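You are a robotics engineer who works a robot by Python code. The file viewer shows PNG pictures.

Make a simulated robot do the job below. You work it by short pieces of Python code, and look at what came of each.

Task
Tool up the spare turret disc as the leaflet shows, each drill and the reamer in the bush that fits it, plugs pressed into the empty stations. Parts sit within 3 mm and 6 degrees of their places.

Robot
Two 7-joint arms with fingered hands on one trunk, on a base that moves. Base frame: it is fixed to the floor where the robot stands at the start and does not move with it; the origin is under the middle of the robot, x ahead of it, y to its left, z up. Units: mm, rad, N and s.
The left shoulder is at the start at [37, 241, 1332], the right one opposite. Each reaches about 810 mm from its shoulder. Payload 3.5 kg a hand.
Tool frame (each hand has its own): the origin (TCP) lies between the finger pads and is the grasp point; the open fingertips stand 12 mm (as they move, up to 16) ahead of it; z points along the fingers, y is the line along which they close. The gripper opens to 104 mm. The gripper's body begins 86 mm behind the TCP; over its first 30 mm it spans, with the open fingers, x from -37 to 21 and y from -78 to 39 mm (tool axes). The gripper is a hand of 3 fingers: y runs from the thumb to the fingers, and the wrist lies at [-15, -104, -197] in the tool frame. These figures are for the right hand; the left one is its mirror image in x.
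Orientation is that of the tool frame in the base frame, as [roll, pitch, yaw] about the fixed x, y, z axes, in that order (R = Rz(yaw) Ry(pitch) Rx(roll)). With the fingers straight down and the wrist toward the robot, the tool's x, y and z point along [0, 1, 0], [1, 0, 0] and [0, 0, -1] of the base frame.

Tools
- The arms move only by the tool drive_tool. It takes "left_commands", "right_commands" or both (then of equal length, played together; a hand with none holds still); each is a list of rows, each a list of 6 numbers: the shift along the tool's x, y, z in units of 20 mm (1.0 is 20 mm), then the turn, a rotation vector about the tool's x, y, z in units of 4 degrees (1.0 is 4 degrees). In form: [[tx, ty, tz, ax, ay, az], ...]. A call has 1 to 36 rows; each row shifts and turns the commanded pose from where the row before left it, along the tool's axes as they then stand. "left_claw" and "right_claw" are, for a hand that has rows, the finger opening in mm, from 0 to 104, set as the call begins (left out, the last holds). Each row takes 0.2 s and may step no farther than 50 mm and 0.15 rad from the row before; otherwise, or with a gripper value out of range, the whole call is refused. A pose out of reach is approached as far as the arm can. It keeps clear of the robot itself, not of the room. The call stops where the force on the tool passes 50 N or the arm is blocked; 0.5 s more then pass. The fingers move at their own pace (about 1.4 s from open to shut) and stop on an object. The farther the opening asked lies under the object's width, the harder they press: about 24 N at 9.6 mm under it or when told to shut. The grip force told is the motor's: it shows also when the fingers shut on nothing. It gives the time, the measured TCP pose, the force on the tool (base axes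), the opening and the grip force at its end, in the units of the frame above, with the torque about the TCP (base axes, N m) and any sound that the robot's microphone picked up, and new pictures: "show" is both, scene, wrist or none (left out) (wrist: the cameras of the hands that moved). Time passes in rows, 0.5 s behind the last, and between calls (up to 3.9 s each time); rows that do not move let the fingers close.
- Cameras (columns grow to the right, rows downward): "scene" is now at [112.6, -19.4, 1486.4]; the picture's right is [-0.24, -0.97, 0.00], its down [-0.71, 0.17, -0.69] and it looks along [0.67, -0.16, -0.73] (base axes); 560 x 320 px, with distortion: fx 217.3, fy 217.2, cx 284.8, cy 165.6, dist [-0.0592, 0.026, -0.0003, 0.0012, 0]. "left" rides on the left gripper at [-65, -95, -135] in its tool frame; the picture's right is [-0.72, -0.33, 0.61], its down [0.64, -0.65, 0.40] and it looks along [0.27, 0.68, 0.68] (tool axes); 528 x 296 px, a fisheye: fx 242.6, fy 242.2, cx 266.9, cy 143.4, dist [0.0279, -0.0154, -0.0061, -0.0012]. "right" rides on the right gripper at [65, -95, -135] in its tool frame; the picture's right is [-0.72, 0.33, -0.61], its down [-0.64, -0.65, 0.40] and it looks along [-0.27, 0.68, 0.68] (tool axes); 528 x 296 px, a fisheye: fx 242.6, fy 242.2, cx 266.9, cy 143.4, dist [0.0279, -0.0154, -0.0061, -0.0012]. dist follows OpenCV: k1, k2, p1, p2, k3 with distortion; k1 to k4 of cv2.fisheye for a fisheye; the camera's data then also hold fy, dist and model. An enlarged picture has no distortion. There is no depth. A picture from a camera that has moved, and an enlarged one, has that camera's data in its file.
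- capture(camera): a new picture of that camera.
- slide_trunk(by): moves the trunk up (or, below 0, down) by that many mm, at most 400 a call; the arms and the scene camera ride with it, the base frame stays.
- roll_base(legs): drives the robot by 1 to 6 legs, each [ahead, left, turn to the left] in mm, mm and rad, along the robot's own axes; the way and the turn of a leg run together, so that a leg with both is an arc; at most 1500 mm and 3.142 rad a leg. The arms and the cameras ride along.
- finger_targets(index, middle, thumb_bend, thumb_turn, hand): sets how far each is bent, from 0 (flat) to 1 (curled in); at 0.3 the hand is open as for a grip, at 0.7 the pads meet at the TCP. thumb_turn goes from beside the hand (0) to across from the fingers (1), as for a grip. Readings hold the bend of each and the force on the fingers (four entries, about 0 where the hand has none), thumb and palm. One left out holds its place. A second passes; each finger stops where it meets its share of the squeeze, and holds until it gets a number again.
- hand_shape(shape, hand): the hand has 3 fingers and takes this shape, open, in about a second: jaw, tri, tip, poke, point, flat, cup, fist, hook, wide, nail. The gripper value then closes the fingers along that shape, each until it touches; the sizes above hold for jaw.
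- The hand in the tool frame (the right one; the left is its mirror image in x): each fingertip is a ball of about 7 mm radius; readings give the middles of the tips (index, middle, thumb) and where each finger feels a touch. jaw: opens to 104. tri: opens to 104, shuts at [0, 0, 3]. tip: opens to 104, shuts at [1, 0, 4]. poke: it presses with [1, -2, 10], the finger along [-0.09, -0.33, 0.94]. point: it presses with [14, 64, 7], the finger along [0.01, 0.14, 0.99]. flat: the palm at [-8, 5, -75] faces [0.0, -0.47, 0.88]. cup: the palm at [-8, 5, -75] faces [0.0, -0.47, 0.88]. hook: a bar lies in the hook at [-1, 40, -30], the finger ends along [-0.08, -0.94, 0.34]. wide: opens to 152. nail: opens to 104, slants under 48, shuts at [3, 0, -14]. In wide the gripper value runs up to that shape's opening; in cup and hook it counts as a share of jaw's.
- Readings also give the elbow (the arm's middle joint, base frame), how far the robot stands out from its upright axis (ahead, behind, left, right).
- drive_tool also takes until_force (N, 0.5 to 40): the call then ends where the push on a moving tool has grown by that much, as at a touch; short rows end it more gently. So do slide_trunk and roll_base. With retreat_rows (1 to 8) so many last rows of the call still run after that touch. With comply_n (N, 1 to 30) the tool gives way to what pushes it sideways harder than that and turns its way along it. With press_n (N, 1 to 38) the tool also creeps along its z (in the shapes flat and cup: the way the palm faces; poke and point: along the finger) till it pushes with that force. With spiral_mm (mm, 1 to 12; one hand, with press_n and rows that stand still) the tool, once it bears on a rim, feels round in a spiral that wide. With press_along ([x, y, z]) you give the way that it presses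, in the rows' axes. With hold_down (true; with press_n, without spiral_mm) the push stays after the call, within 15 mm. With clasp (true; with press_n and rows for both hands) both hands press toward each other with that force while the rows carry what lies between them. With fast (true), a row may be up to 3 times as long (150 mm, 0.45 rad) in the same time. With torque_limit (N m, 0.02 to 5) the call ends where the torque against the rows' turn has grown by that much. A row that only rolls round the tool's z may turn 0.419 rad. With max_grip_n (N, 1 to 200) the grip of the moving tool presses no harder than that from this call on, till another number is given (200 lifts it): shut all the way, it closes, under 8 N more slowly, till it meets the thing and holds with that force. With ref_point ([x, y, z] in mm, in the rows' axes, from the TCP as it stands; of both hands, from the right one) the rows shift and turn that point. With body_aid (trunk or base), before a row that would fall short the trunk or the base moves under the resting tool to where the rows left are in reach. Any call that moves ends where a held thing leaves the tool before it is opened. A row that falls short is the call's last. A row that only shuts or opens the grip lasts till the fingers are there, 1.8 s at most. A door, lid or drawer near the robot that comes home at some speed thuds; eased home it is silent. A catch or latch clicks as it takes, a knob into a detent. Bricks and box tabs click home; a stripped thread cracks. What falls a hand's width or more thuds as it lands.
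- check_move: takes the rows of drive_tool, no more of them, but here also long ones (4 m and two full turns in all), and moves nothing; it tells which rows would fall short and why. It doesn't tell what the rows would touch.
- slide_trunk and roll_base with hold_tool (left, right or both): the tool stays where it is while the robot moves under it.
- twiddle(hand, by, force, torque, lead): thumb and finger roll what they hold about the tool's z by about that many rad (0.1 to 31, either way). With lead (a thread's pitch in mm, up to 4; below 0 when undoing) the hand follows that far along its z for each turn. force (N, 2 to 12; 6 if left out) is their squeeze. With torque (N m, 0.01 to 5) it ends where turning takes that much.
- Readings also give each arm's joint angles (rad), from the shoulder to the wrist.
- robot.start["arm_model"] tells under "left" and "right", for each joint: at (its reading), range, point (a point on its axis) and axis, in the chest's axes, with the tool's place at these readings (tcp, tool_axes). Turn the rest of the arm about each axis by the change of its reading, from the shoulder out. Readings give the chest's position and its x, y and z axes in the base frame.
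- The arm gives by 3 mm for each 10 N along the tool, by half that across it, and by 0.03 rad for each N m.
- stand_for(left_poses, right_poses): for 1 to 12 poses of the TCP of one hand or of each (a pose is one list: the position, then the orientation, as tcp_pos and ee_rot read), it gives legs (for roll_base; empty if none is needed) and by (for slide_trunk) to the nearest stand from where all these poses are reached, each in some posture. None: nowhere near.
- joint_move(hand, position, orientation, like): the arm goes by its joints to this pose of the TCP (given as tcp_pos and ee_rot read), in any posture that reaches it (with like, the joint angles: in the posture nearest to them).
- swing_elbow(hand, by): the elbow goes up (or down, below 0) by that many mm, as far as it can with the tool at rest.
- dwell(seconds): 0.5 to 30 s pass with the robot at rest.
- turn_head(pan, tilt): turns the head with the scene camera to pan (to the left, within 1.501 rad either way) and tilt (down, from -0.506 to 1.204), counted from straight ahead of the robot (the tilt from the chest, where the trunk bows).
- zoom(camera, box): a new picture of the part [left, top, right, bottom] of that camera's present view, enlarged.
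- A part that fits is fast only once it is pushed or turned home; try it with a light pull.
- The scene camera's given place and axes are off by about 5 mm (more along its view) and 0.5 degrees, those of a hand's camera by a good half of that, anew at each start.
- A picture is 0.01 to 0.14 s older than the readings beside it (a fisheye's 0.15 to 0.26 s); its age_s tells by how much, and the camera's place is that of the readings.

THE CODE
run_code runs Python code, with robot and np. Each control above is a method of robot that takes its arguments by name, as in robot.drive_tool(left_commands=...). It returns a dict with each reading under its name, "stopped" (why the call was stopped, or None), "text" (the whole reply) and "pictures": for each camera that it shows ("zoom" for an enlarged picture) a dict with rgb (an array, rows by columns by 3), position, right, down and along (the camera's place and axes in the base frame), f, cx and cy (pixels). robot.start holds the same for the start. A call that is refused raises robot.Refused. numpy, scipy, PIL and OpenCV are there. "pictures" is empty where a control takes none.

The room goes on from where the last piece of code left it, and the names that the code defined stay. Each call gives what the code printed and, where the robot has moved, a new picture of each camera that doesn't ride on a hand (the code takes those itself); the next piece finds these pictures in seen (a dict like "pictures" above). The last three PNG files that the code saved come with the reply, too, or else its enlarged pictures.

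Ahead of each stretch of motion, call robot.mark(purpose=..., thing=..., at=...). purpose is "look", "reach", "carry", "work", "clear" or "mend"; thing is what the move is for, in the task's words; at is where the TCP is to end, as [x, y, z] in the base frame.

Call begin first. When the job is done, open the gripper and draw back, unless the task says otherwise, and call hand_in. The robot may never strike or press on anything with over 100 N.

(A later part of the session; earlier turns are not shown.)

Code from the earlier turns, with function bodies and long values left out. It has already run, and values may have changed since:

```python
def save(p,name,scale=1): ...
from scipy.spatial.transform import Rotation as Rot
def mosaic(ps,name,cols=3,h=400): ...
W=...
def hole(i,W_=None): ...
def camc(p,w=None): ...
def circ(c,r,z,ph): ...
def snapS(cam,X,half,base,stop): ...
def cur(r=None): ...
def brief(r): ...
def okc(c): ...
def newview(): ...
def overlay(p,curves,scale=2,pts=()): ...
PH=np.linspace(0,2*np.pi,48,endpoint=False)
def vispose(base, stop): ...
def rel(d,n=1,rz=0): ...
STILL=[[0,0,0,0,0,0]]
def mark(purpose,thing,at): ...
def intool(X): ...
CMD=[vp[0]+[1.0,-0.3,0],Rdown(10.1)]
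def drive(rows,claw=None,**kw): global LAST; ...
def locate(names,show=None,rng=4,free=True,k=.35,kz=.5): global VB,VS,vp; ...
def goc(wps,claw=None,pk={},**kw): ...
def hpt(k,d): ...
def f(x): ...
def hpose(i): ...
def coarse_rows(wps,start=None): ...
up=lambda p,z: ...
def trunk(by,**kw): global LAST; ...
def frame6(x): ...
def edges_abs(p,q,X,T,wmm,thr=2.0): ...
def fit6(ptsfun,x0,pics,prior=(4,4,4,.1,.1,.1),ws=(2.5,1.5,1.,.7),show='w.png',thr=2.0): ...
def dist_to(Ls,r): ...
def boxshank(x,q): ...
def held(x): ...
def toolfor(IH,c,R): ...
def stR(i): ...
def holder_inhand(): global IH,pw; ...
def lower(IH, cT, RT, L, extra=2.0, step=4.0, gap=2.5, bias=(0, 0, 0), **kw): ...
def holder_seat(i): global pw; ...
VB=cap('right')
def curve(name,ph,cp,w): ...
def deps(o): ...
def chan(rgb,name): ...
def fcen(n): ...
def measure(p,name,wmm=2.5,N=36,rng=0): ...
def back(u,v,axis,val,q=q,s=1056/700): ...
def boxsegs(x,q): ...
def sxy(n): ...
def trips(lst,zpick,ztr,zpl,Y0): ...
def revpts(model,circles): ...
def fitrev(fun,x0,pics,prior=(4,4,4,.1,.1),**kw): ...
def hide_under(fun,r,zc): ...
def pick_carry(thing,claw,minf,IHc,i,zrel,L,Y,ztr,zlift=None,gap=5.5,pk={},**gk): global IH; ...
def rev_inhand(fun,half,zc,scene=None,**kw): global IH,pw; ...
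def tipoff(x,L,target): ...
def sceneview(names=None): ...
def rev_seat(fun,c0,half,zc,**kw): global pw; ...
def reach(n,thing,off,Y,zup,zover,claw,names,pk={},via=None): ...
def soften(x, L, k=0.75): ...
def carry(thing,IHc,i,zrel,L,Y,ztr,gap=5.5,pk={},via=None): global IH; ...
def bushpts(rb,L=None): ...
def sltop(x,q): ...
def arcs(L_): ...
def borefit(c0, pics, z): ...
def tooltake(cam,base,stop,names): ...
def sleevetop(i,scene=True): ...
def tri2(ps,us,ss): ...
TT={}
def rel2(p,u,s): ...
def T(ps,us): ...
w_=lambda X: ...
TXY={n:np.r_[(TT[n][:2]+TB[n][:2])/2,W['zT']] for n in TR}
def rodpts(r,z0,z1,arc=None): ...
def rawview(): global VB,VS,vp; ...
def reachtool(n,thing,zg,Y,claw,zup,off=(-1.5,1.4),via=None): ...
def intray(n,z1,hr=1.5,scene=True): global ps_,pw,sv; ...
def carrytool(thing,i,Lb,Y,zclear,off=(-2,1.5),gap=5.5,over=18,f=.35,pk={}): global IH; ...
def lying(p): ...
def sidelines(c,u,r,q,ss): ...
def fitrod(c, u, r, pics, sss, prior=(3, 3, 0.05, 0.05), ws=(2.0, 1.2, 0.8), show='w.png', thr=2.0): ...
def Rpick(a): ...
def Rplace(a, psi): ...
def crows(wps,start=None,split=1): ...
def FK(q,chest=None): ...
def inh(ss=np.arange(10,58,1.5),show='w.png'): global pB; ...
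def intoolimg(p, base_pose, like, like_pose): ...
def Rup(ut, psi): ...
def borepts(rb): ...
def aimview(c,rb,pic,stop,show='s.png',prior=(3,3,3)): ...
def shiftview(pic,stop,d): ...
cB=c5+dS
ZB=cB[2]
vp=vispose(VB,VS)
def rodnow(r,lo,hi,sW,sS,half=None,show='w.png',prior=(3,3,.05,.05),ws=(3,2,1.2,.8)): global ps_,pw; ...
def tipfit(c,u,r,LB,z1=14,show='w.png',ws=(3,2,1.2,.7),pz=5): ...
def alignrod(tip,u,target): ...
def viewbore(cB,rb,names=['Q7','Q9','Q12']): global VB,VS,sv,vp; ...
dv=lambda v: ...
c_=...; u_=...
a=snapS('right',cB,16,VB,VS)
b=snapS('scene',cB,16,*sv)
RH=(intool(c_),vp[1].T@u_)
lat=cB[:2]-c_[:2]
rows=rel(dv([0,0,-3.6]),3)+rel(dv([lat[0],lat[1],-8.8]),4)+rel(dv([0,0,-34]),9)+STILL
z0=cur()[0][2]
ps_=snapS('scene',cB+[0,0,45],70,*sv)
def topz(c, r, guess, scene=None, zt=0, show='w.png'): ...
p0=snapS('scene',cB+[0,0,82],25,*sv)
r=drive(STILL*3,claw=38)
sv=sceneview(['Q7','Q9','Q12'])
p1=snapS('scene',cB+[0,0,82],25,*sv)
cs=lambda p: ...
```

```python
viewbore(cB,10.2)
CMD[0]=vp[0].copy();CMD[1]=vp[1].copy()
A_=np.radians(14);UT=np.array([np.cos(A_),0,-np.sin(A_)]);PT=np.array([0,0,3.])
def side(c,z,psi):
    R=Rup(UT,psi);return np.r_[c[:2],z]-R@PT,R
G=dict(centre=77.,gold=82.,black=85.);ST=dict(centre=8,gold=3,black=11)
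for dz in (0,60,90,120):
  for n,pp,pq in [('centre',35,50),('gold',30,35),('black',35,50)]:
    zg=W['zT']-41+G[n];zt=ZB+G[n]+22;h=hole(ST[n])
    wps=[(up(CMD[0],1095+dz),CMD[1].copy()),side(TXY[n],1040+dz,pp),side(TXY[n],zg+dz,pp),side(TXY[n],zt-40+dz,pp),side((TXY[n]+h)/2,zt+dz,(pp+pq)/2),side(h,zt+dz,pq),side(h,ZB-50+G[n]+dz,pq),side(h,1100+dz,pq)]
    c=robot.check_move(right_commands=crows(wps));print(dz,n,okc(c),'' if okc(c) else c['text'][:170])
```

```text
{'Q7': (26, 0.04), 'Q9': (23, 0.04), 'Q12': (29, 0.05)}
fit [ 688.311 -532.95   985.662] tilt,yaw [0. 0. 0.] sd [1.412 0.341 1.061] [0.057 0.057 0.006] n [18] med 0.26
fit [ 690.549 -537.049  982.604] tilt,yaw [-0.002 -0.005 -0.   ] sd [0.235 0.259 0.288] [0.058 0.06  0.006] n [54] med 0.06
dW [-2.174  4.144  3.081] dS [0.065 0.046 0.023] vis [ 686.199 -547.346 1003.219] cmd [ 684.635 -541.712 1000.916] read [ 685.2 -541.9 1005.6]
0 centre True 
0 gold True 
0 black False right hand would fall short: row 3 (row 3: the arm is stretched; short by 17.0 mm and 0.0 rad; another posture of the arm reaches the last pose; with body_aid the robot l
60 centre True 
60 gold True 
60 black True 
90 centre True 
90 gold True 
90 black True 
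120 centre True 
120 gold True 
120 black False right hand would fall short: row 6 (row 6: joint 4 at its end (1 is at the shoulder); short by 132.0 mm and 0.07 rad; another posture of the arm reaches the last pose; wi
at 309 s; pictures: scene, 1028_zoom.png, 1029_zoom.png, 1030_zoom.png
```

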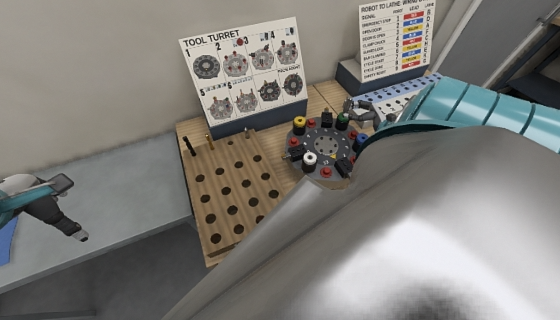

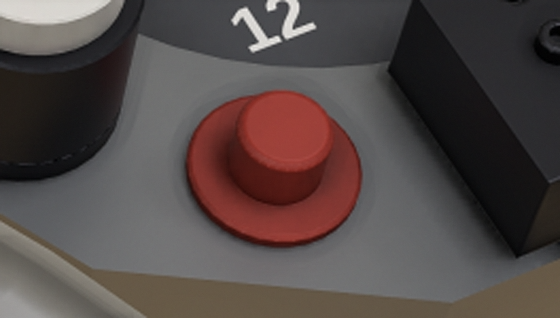

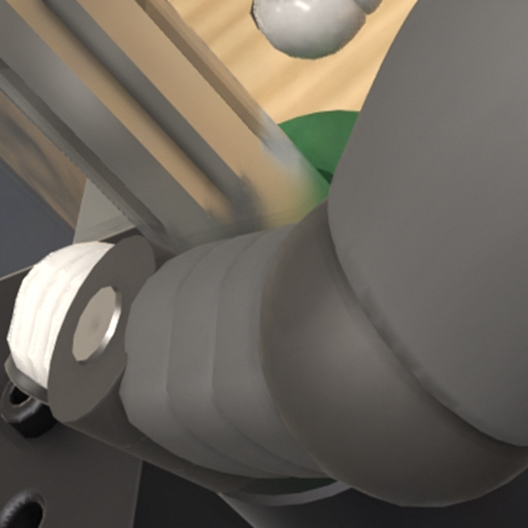

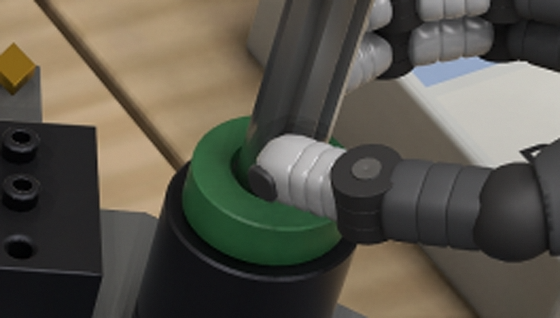

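```python
p_,R_=cur();CMD[0]=p_+[.6,0,.5];CMD[1]=R_.copy()
n='centre';zg=W['zT']-41+G[n];tg,Rg=side(TXY[n],zg,10)
mark('reach','centre drill',tg)
goc([(up(CMD[0],1102),CMD[1].copy()),(up(tg,1040),Rg),(tg+[0,0,60],Rg)],claw=38,pk=dict(blend=24,vend=12),rest=0)
r=robot.slide_trunk(by=-60);LAST=r;brief(r);CMD[0]=CMD[0]-[0,0,60]
rawview();save(VB,'a.png',2)
```

```text
16 rows
t 313.0 stop: None | tcp [ 850.2 -202.7  983.6] yaw -79.74 tilt [54.685  9.823] F [0.1, -1.3, 0.1] T [-0.01, 0.02, -0.04] gap 36.4 grip 0.1 
   ff [0.1, 0.0, 0.0, 0.0, 0.0, 0.0] tips [[6.5, 26.6, 3.4], [-10.2, 25.1, 3.5], [-1.0, -27.1, 3.2]] q [0.232, 0.211, -0.248, 1.124, 1.864, 0.916, 0.054] chest 1404.2
   >> right joints allow a turn about the tool's z of: [1.047, -2.094]
t 314.3 stop: None | tcp [ 849.6 -202.7  923.8] yaw -80.04 tilt [54.69   9.552] F [-0.6, 0.2, -0.9] T [-0.01, -0.01, 0.0] gap 36.4 grip 0.0 
   ff [0.0, 0.1, 0.0, 0.0, 0.0, 0.0] tips [[6.5, 26.6, 3.4], [-10.2, 25.1, 3.5], [-1.0, -27.1, 3.2]] q [0.218, -0.058, 0.195, 1.166, 1.484, 0.641, -0.012] chest 1343.7
pose [ 847.366 -203.492  924.087] cmd [ 850.865 -202.241  924.873]
at 314 s; pictures: scene, a.png
```

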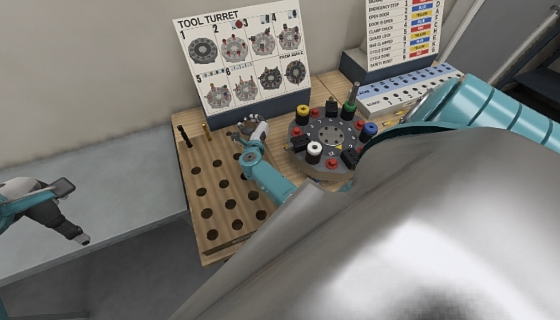

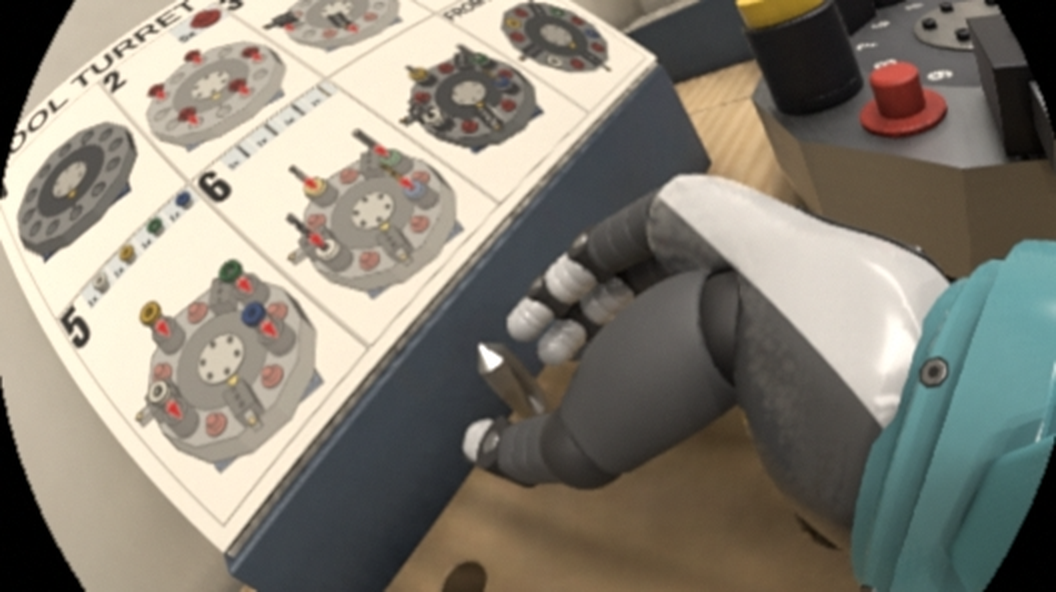

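```python
locate(['Q9'],show='v.png',free=False)
sv=sceneview(['Q4','Q7','Q9','Q12'])
n='centre';pw=snapS('right',TXY[n]+[0,0,38],30,VB,VS);ps_=snapS('scene',TXY[n]+[0,0,32],42,*sv)
cs=lambda p:[sidelines(TXY[n],np.array([0,0,1.]),6.75,camc(p),np.arange(0,50,1.5)),np.array([TT[n]])]
mosaic([overlay(pw,cs(pw)),overlay(ps_,cs(ps_))],'w.png',cols=2,h=700);print(intool(up(TXY[n],vp[0][2])))
```

```text
{'Q9': (27, 0.19)}
vis [ 850.149 -202.438  922.921] yaw -80.05 [54.757  9.575] read [ 849.6 -202.7  923.8] vis-cmd [-0.717 -0.197 -1.952] [-0.128  0.001 -0.05 ]
{'Q4': (20, 0.04), 'Q7': (25, 0.03), 'Q9': (20, 0.05), 'Q12': (28, 0.04)}
[ 0.885 -0.073  3.542]
at 314 s; pictures: v.png, w.png
```

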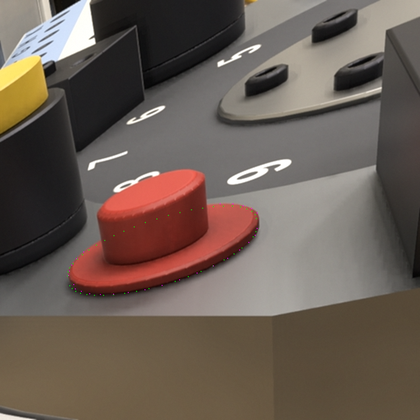

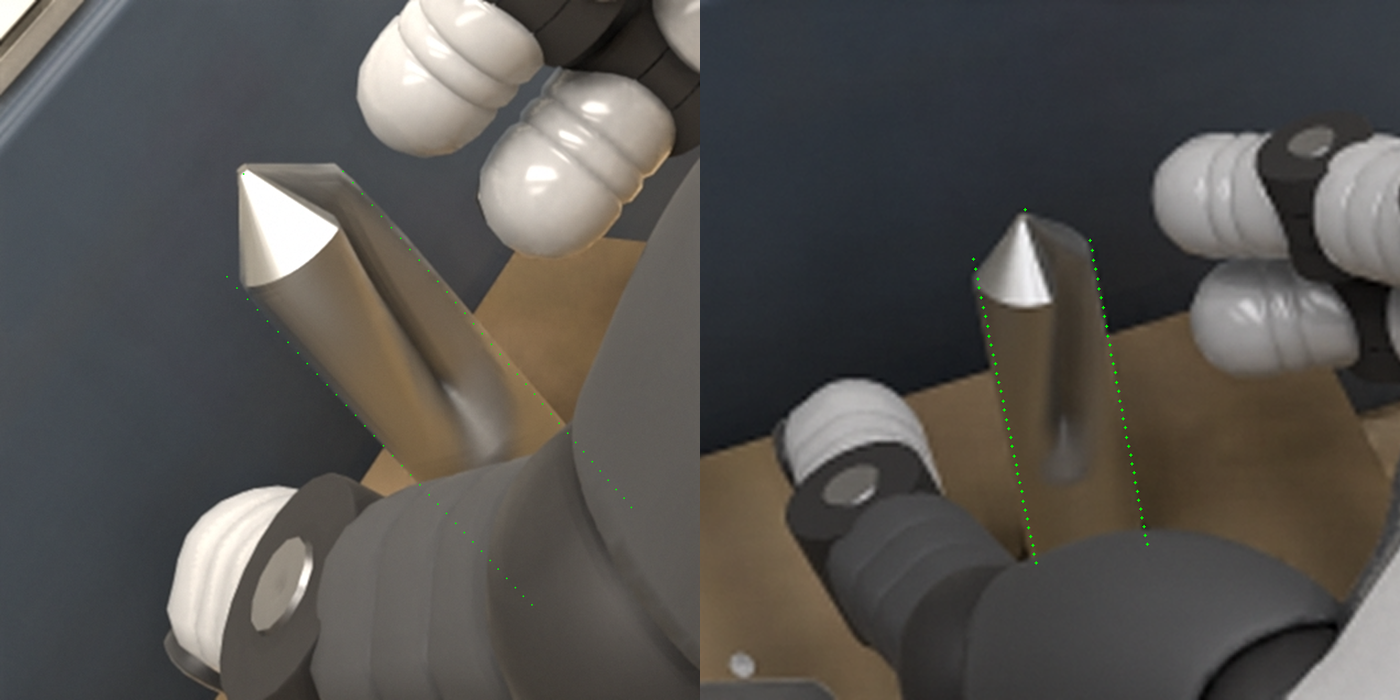

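```python
CMD[0]=(CMD[0]+vp[0])/2;CMD[1]=vp[1].copy()
r=drive(rel([0,0,.7],1)+STILL*3,claw=0,max_grip_n=18);print(r['right_touch'])
def inhand(r_,sW,show='w.png',half=32,prior=(1.5,1.5,.03,.03),ws=(2,1.3,.8)):
    global pw
    c=vp[0]+vp[1]@RH[0];u=vp[1]@RH[1];pw=snapS('right',c+u*(sW[0]+sW[-1])/2,half,VB,VS)
    c,u=fitrod(c,u,r_,[pw],[sW],prior=prior,ws=ws,show=show);out=(intool(c),vp[1].T@u);print('in hand',out);return out
rawview();RH=(np.array([0,0,3.]),UT.copy());a1=inhand(6.75,np.arange(-8,12,1.),half=25)
```

```text
t 316.2 stop: None | tcp [ 849.8 -201.5  923. ] yaw -80.09 tilt [54.7    9.497] F [0.1, 0.0, -0.3] T [0.01, 0.0, 0.02] gap 8.7 grip 18.2 
   ff [10.5, 6.7, 0.1, 0.0, 17.4, 0.0] tips [[7.9, 12.5, 4.5], [-10.5, 12.1, 3.5], [-0.2, -10.7, 3.4]] q [0.218, -0.038, 0.166, 1.157, 1.504, 0.66, -0.003] chest 1343.9
   >> right joints allow a turn about the tool's z of: [0.175, -4.014]
[[6.8, 8.4, 1.6], [-11.7, 6.8, 4.1], [-0.1, -6.0, 3.0]]
pose [ 849.084 -202.041  922.21 ] cmd [ 851.176 -202.222  923.727]
rod [ 853.033 -203.348  921.475] [ 0.002 -0.07   0.998] sd [2.258 1.488] [1.751 1.74 ] n [29] med 0.13
in hand (array([0.183, 1.963, 3.735]), array([ 0.964,  0.073, -0.255]))
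at 316 s; pictures: scene, w.png
```

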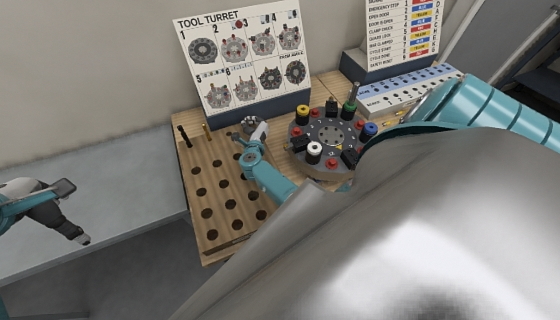

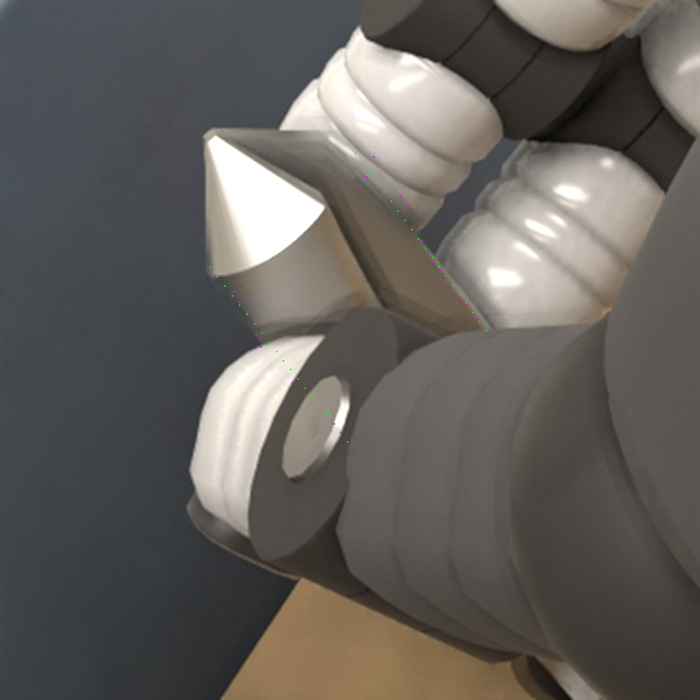

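```python
mark('carry','centre drill',side(hole(8),ZB-50+77,50)[0])
RH=a1
r=goc([(CMD[0]+[0,0,52],CMD[1].copy())],pk=dict(vmax=16,acc=5,vend=5),rest=3);print(r['right_touch'])
locate(['Q9'],free=False);sv=sceneview(['Q4','Q7','Q9','Q12'])
RH=(np.array([0,1,3.3]),UT.copy())
c_,u_=rodnow(6.75,-77,20,np.r_[np.arange(-75,-62,1.),np.arange(0,11,1.)],np.r_[np.arange(-75,-20,1.5),np.arange(0,11,1.)],ws=(4,3,2,1.2,.8))
print('tilt',np.degrees(u_[:2]),'in hand',intool(c_),vp[1].T@u_)
```

```text
9 rows
t 318.1 stop: None | tcp [ 848.8 -202.2  976.7] yaw -80.09 tilt [54.7    9.497] F [-0.2, -1.3, -1.3] T [-0.02, 0.01, -0.02] gap 8.7 grip 18.0 
   ff [10.3, 6.8, 0.0, 0.0, 17.3, 0.1] tips [[7.9, 12.5, 4.5], [-10.5, 12.1, 3.5], [-0.2, -10.7, 3.4]] q [0.157, 0.079, -0.007, 1.422, 1.887, 0.82, -0.293] chest 1343.2
   >> right joints allow a turn about the tool's z of: [1.047, -3.84]
[[6.8, 7.4, 2.3], [-11.4, 7.9, 3.4], [-0.3, -5.8, 3.5]]
{'Q9': (26, 0.08)}
vis [ 848.94  -202.415  976.144] yaw -80.15 [54.76   9.457] read [ 848.8 -202.2  976.7] vis-cmd [-2.236 -0.192  0.417] [-0.093  0.056 -0.1  ]
{'Q4': (20, 0.05), 'Q7': (25, 0.03), 'Q9': (20, 0.04), 'Q12': (28, 0.03)}
rod [ 850.84  -202.181  975.343] [-0.018 -0.007  1.   ] sd [1.04  0.443] [5.191 1.573] n [14, 36] med 0.15
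tilt [-1.04 -0.39] in hand [-0.312  0.092  2.049] [ 0.965  0.007 -0.262]
at 318 s; pictures: scene, w.png
```

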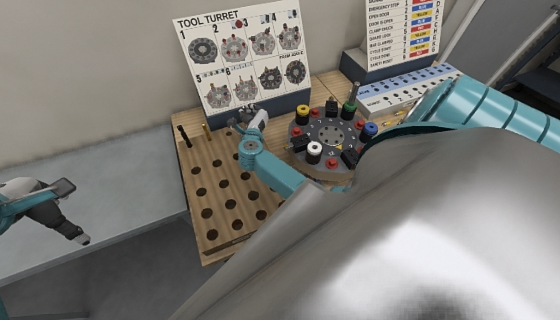

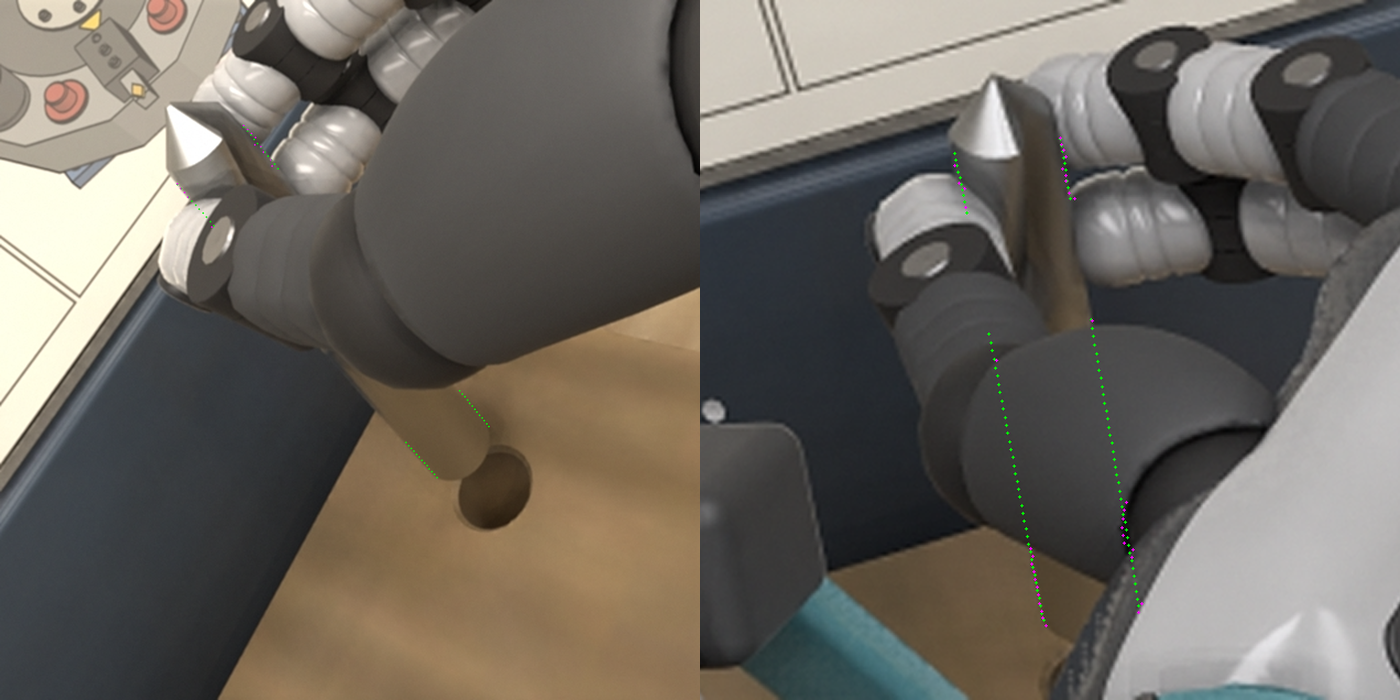

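```python
def leanpose(cB,psi,LB,gap,lean=3.,dy=2.):
    # tool pose: held rod leans its top toward the thumb, its end dy toward the fingers, gap over the bore
    R=Rup(RH[1],psi);yh=np.array([np.sin(np.radians(psi)),-np.cos(np.radians(psi)),0])
    u=np.array([0,0,np.cos(np.radians(lean))])-yh*np.sin(np.radians(lean));v=np.cross([0,0,1.],u);R=Rot.from_rotvec(v/np.linalg.norm(v)*np.radians(lean)).as_matrix()@R
    tip=cB+yh*dy+[0,0,gap];return tip+u*LB-R@RH[0],R,yh
RH=(np.array([0,.6,2.8]),np.array([.967,.007,-.255]));RH[1][:]/=np.linalg.norm(RH[1]);LB=77.
cB=np.r_[751.35,-378.6,ZB];hv,Rh,yh=leanpose(cB,50,LB,7)
p0=CMD[0].copy();Rm=Rot.from_rotvec(Rot.from_matrix(Rh@CMD[1].T).as_rotvec()*.45).as_matrix()@CMD[1]
r=goc([(p0+[0,0,25],CMD[1].copy()),(up(p0+(hv-p0)*.45,hv[2]+17),Rm),(hv+[0,0,17],Rh),(hv,Rh)],pk=dict(vmax=32,wmax=.11,acc=8,vend=6,blend=22));print(r.get('right_touch'))
VB,VS=newview();vp=vispose(VB,VS);save(VB,'a.png',2)
sv=sceneview(['Q4','Q9','Q12']);ps_=snapS('scene',cB+[0,0,45],70,*sv);save(ps_,'b.png',3)
```

```text
15 rows
t 321.4 stop: None | tcp [ 748.  -378.4 1067.2] yaw -39.93 tilt [36.209 41.946] F [-0.3, 0.0, -0.3] T [0.0, -0.01, 0.05] gap 8.7 grip 17.7 
   ff [10.2, 6.3, 0.0, 0.1, 16.5, 0.1] tips [[7.2, 10.5, 3.7], [-10.5, 12.1, 3.5], [0.6, -11.2, 3.3]] q [-0.628, 0.738, 0.529, 1.744, 2.449, -0.133, -0.209] chest 1343.9
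   >> right joints allow a turn about the tool's z of: [0.524, -1.745]
[[6.8, 7.7, 3.2], [-10.4, 8.1, 4.0], [-0.6, -6.4, 3.7]]
{'Q4': (18, 0.03), 'Q9': (20, 0.05), 'Q12': (28, 0.03)}
at 321 s; pictures: scene, a.png, b.png
```

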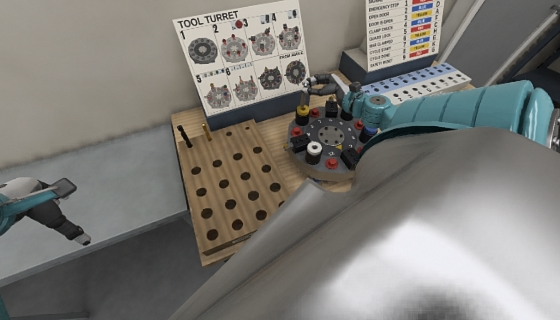

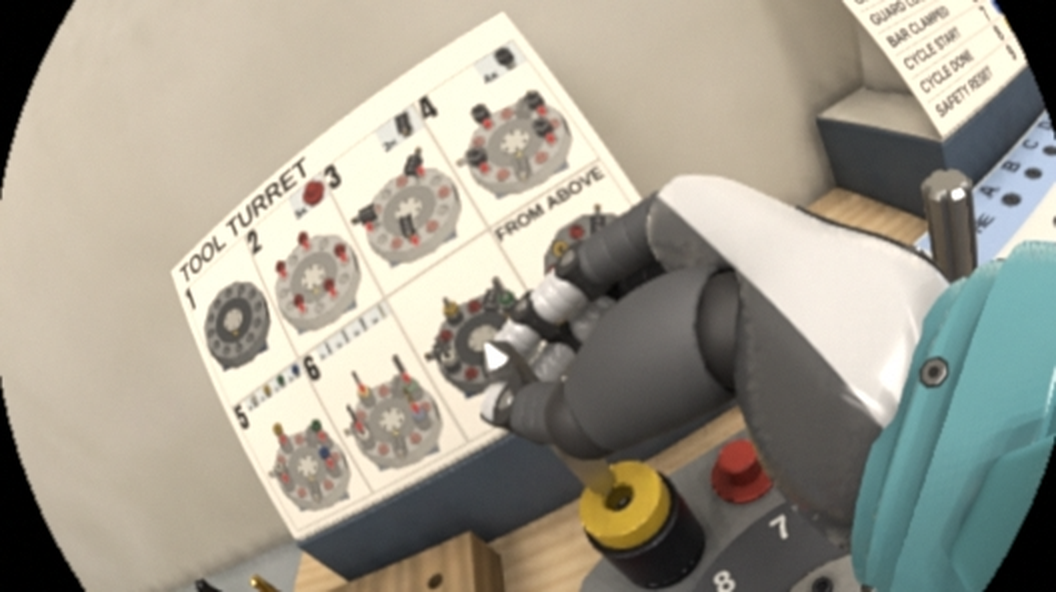

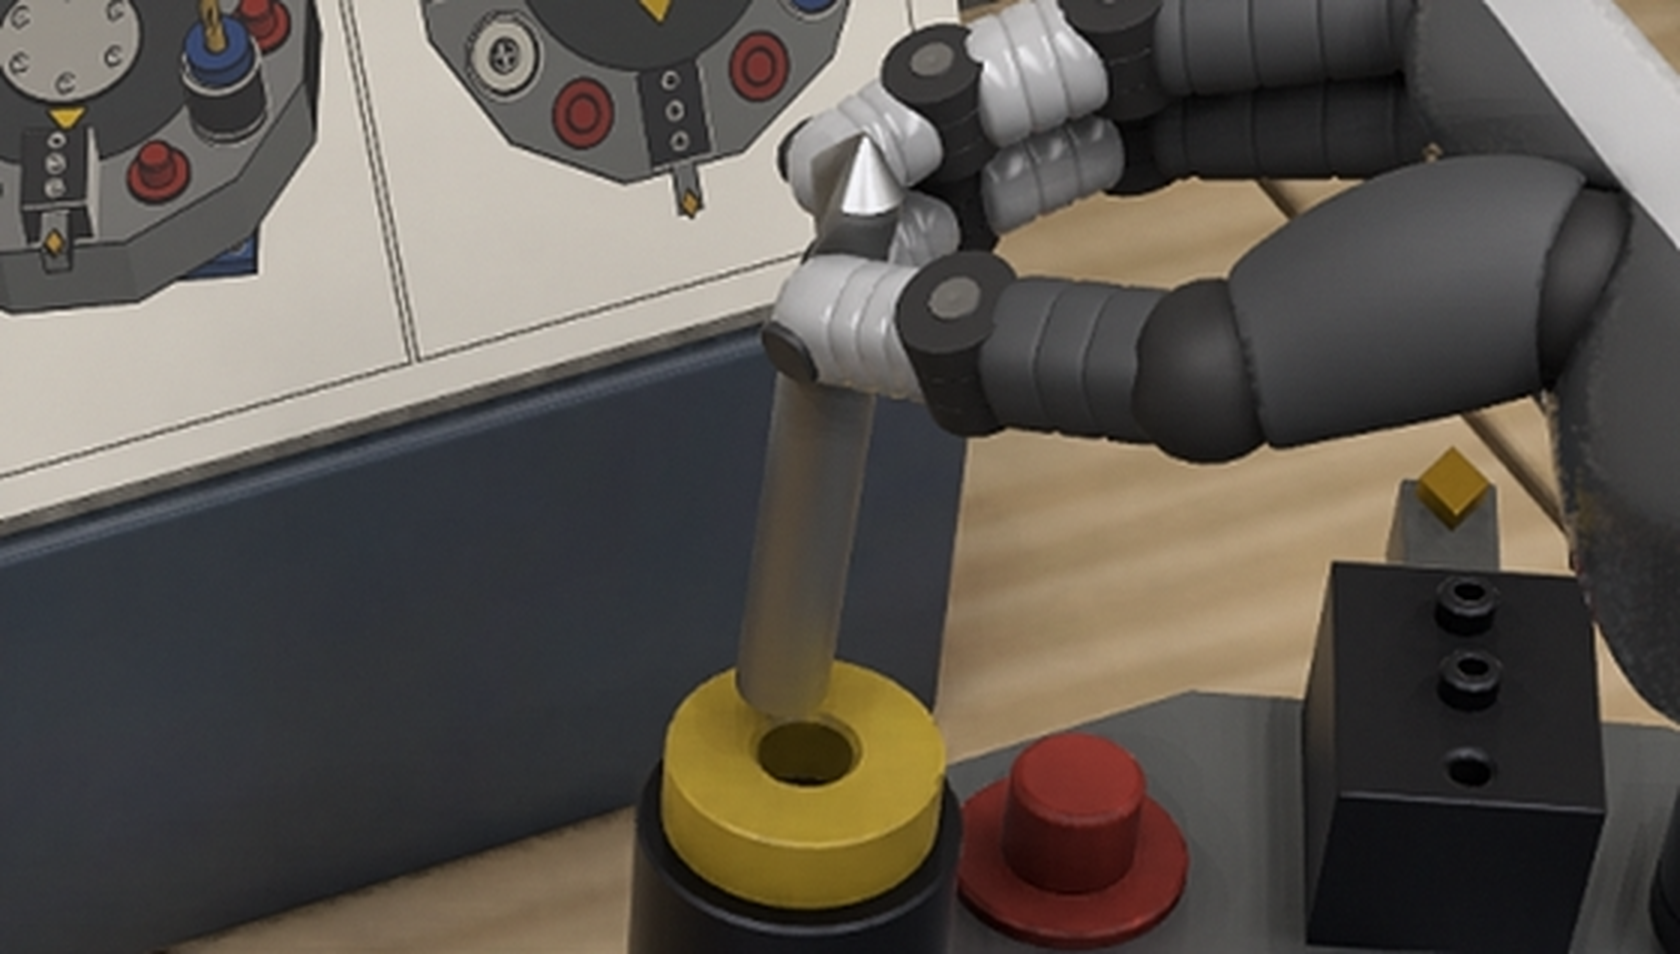

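```python
viewbore(cB,7.2,['Q4','Q9','Q12'])
a=snapS('right',cB+[0,0,12],28,VB,VS);b=snapS('scene',cB+[0,0,20],35,*sv)
mosaic([a['rgb'],b['rgb']],'a.png',cols=2,h=700)
```

```text
{'Q4': (18, 0.03), 'Q9': (20, 0.06), 'Q12': (28, 0.03)}
fit [ 749.18  -379.346  982.351] tilt,yaw [ 0.001  0.001 -0.   ] sd [0.44  0.114 0.559] [0.057 0.057 0.006] n [70] med 0.03
fit [ 749.91  -377.255  982.573] tilt,yaw [-0.002 -0.003 -0.   ] sd [0.36  0.275 0.386] [0.057 0.058 0.006] n [90] med 0.03
dW [-2.17  -0.746 -0.231] dS [-1.44   1.345 -0.009] vis [ 749.008 -377.882 1067.986] cmd [ 747.567 -378.961 1067.153] read [ 748.  -378.4 1067.2]
at 321 s; pictures: a.png
```

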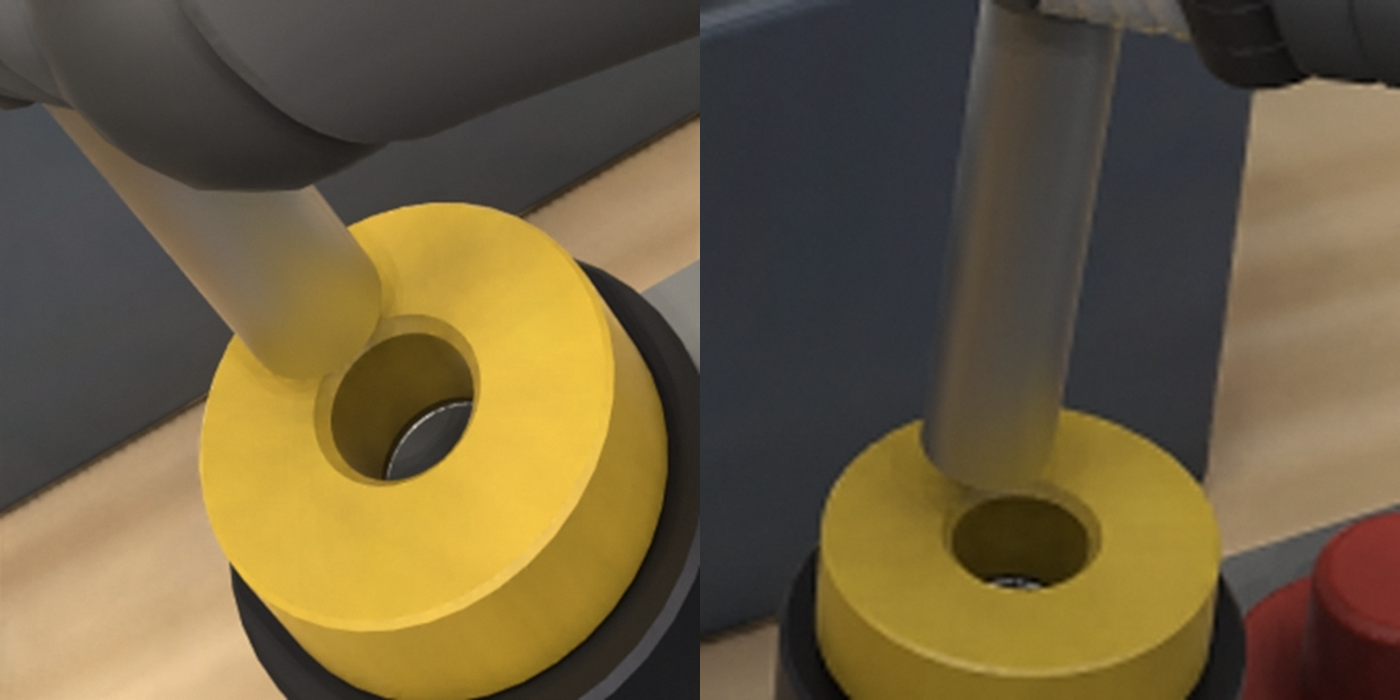

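```python
svC=sceneview(['Q4','Q9','Q12','Q2']);ims=[]
for i,rb in [(8,7.2),(11,8.2),(5,10.2),(3,6.2)]:
    c0=np.r_[hole(i)[:2],968.28];p=snapS('scene',c0+[0,0,5],26,*svC)
    x1=fitrev(arcs([(25,-1,-70,40),(24,0,-70,40)]),np.r_[c0,0,0],[p],prior=(.01,.01,3,.001,.001),ws=(1.,.7,.5),show=None)
    x2=fitrev(arcs([(21,-12.4,-60,40),(20.2,0,120,240)]),np.r_[c0+[0,0,13.6],0,0],[p],prior=(.01,.01,3,.001,.001),ws=(1.5,1.,.7,.5),show=None)
    print('   station',i,'sleeve top',round(x1[2],2),'bush top',round(x2[2],2),'diff',round(x2[2]-x1[2],2))
    ims.append(overlay(p,[circ(c0[:2],24,c0[2],PH),circ(c0[:2],20.2,982.58,PH)]))
mosaic(ims,'a.png',cols=2,h=650)
```

```text
{'Q4': (18, 0.02), 'Q9': (20, 0.06), 'Q12': (28, 0.04), 'Q2': (8, 0.04)}
fit [ 750.951 -378.542  967.888] tilt,yaw [-0.007  0.008  0.   ] sd [0.01  0.01  0.114] [0.063 0.064 0.006] n [45] med 0.1
fit [ 750.951 -378.542  981.073] tilt,yaw [-0.001 -0.001 -0.   ] sd [0.01  0.01  0.112] [0.057 0.057 0.006] n [34] med 0.08
   station 8 sleeve top 967.89 bush top 981.07 diff 13.18
fit [ 592.673 -317.256  967.982] tilt,yaw [-0. -0. -0.] sd [0.01  0.01  0.126] [0.057 0.057 0.006] n [43] med 0.07
fit [ 592.673 -317.256  980.685] tilt,yaw [-0.002 -0.005 -0.   ] sd [0.01  0.01  0.126] [0.057 0.059 0.006] n [42] med 0.11
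   station 11 sleeve top 967.98 bush top 980.69 diff 12.7
fit [ 689.664 -536.82   968.421] tilt,yaw [-0.  0. -0.] sd [0.01  0.01  0.257] [0.057 0.057 0.006] n [8] med 0.15
fit [ 689.664 -536.82   982.215] tilt,yaw [ 0.  0. -0.] sd [0.01  0.01  0.238] [0.057 0.057 0.006] n [6] med 0.09
   station 5 sleeve top 968.42 bush top 982.22 diff 13.79
fit [ 570.343 -523.928  968.333] tilt,yaw [-0.002  0.006 -0.   ] sd [0.01  0.01  0.114] [0.058 0.061 0.006] n [43] med 0.1
fit [ 570.343 -523.928  981.377] tilt,yaw [ 0.     0.002 -0.   ] sd [0.01  0.01  0.136] [0.057 0.057 0.006] n [32] med 0.17
   station 3 sleeve top 968.33 bush top 981.38 diff 13.04
at 321 s; pictures: a.png
```

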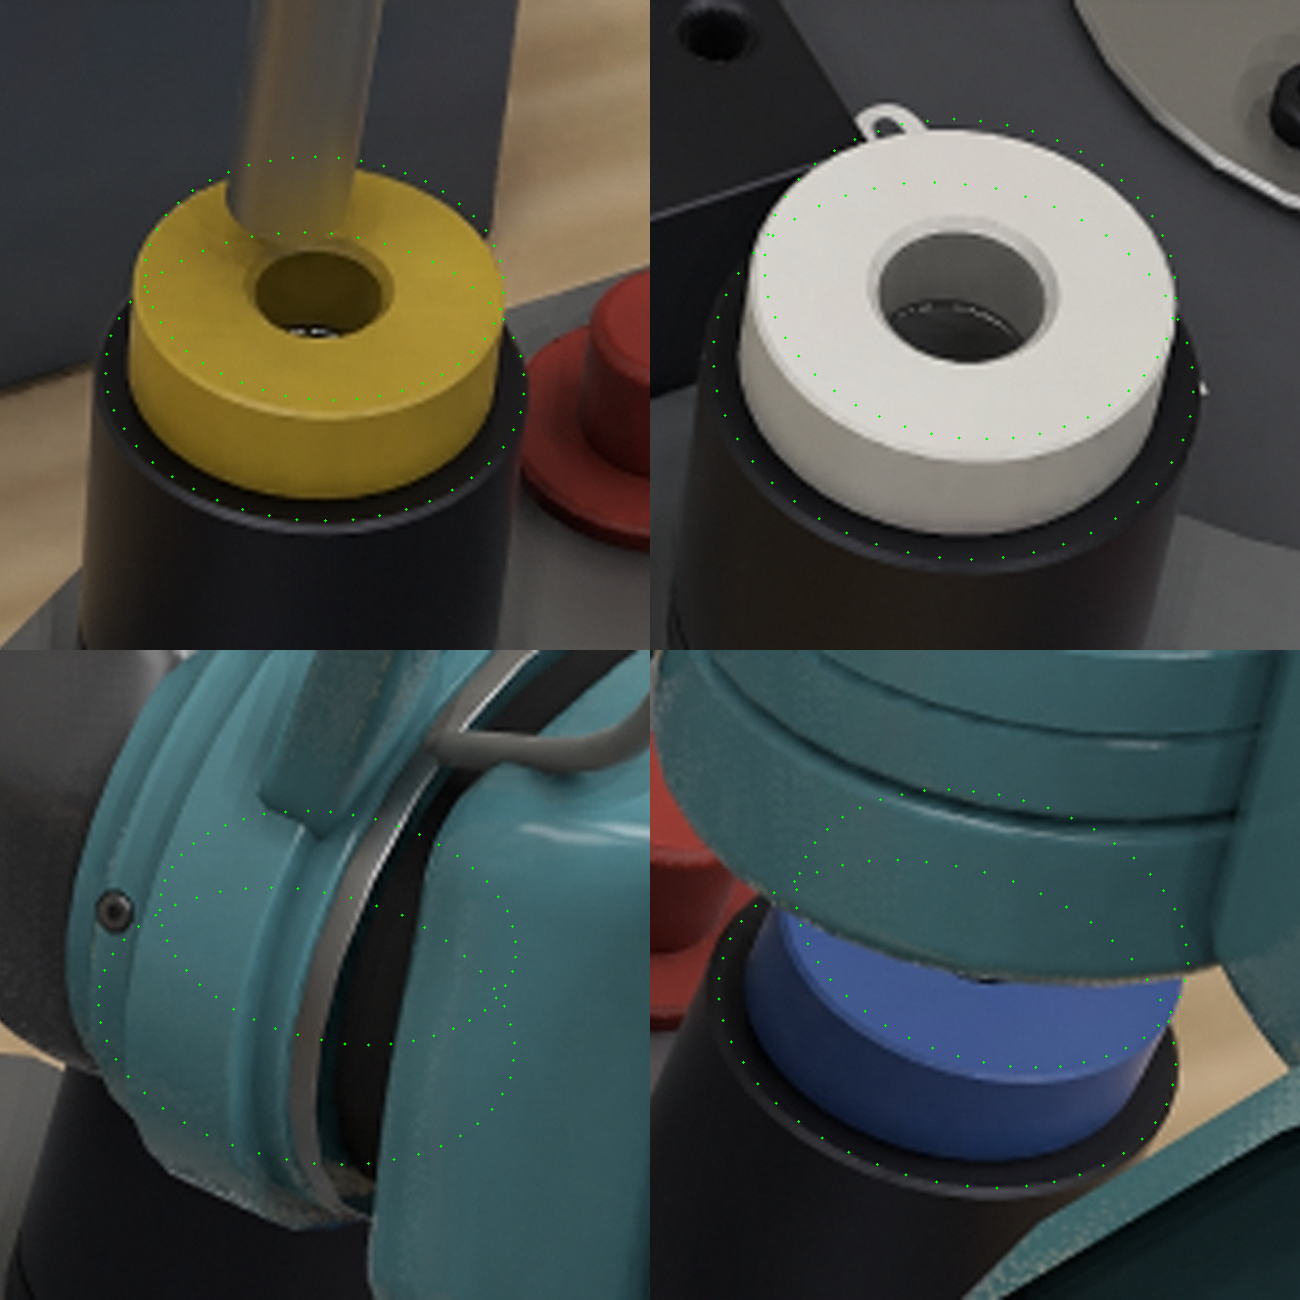

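```python
cB=np.array([750.95,-378.54,981.07]);viewbore(cB,7.2,['Q4','Q9','Q12'])
def initrod(pa,ua,pb,ub,LB):
    # lower end picked by eye in the two tiles -> new in-hand axis
    global RH
    t,e=tri2([pa,pb],[ua,ub],[700,700]);c=vp[0]+vp[1]@RH[0];u=(c-t)/np.linalg.norm(c-t);RH=(RH[0],vp[1].T@u);print('picked',t-cB,e,np.linalg.norm(c-t))
a=snapS('right',np.r_[751.35,-378.6,ZB]+[0,0,12],28,VB,VS);b=snapS('scene',cB+[0,0,20],35,*sv)
mosaic([a['rgb'],b['rgb']],'a.png',cols=2,h=700)
RH=(np.array([0,.3,3.]),np.array([.957,-.02,-.29]));RH[1][:]/=np.linalg.norm(RH[1])
c_,u_=rodnow(6.75,-77,20,np.r_[np.arange(-75,-58,1.),np.arange(2,11,1.)],np.arange(-74,-18,1.5),ws=(4,3,2,1.2,.8),show='b.png')
xt=tipfit(c_,u_,6.75,77,ws=(2,1.2,.8,.6));print('tilt',np.degrees(u_[:2]),'tip',xt[:3]-cB,'line tip',c_-u_*((c_-xt[:3])@u_)-cB,'LB',(c_-xt[:3])@u_,'in hand',intool(c_),vp[1].T@u_)
```

```text
{'Q4': (18, 0.03), 'Q9': (20, 0.06), 'Q12': (28, 0.03)}
fit [ 749.514 -379.299  982.087] tilt,yaw [ 0.  0. -0.] sd [0.439 0.114 0.557] [0.057 0.057 0.006] n [69] med 0.03
fit [ 750.962 -378.015  981.435] tilt,yaw [-0.006 -0.008 -0.   ] sd [0.388 0.312 0.434] [0.061 0.063 0.006] n [89] med 0.04
dW [-1.436 -0.759  1.017] dS [0.012 0.525 0.365] vis [ 748.274 -377.868 1066.738] cmd [ 747.567 -378.961 1067.153] read [ 748.  -378.4 1067.2]
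rod [ 749.239 -376.437 1065.905] [-0.029 -0.042  0.999] sd [0.289 0.136] [0.412 0.24 ] n [16, 69] med 0.14
fit [ 751.8   -373.648  992.002] tilt,yaw [ 2.444 -1.642 -0.   ] sd [0.36  0.224 0.371] [0.235 0.232 0.006] n [6, 26] med 0.12
tilt [-1.631 -2.428] tip [ 0.85   4.892 10.932] line tip [ 0.395  5.239 10.933] LB 73.99826805365872 in hand [-0.354 -0.23   1.87 ] [ 0.95   0.064 -0.304]
at 321 s; pictures: a.png, b.png, w.png
```

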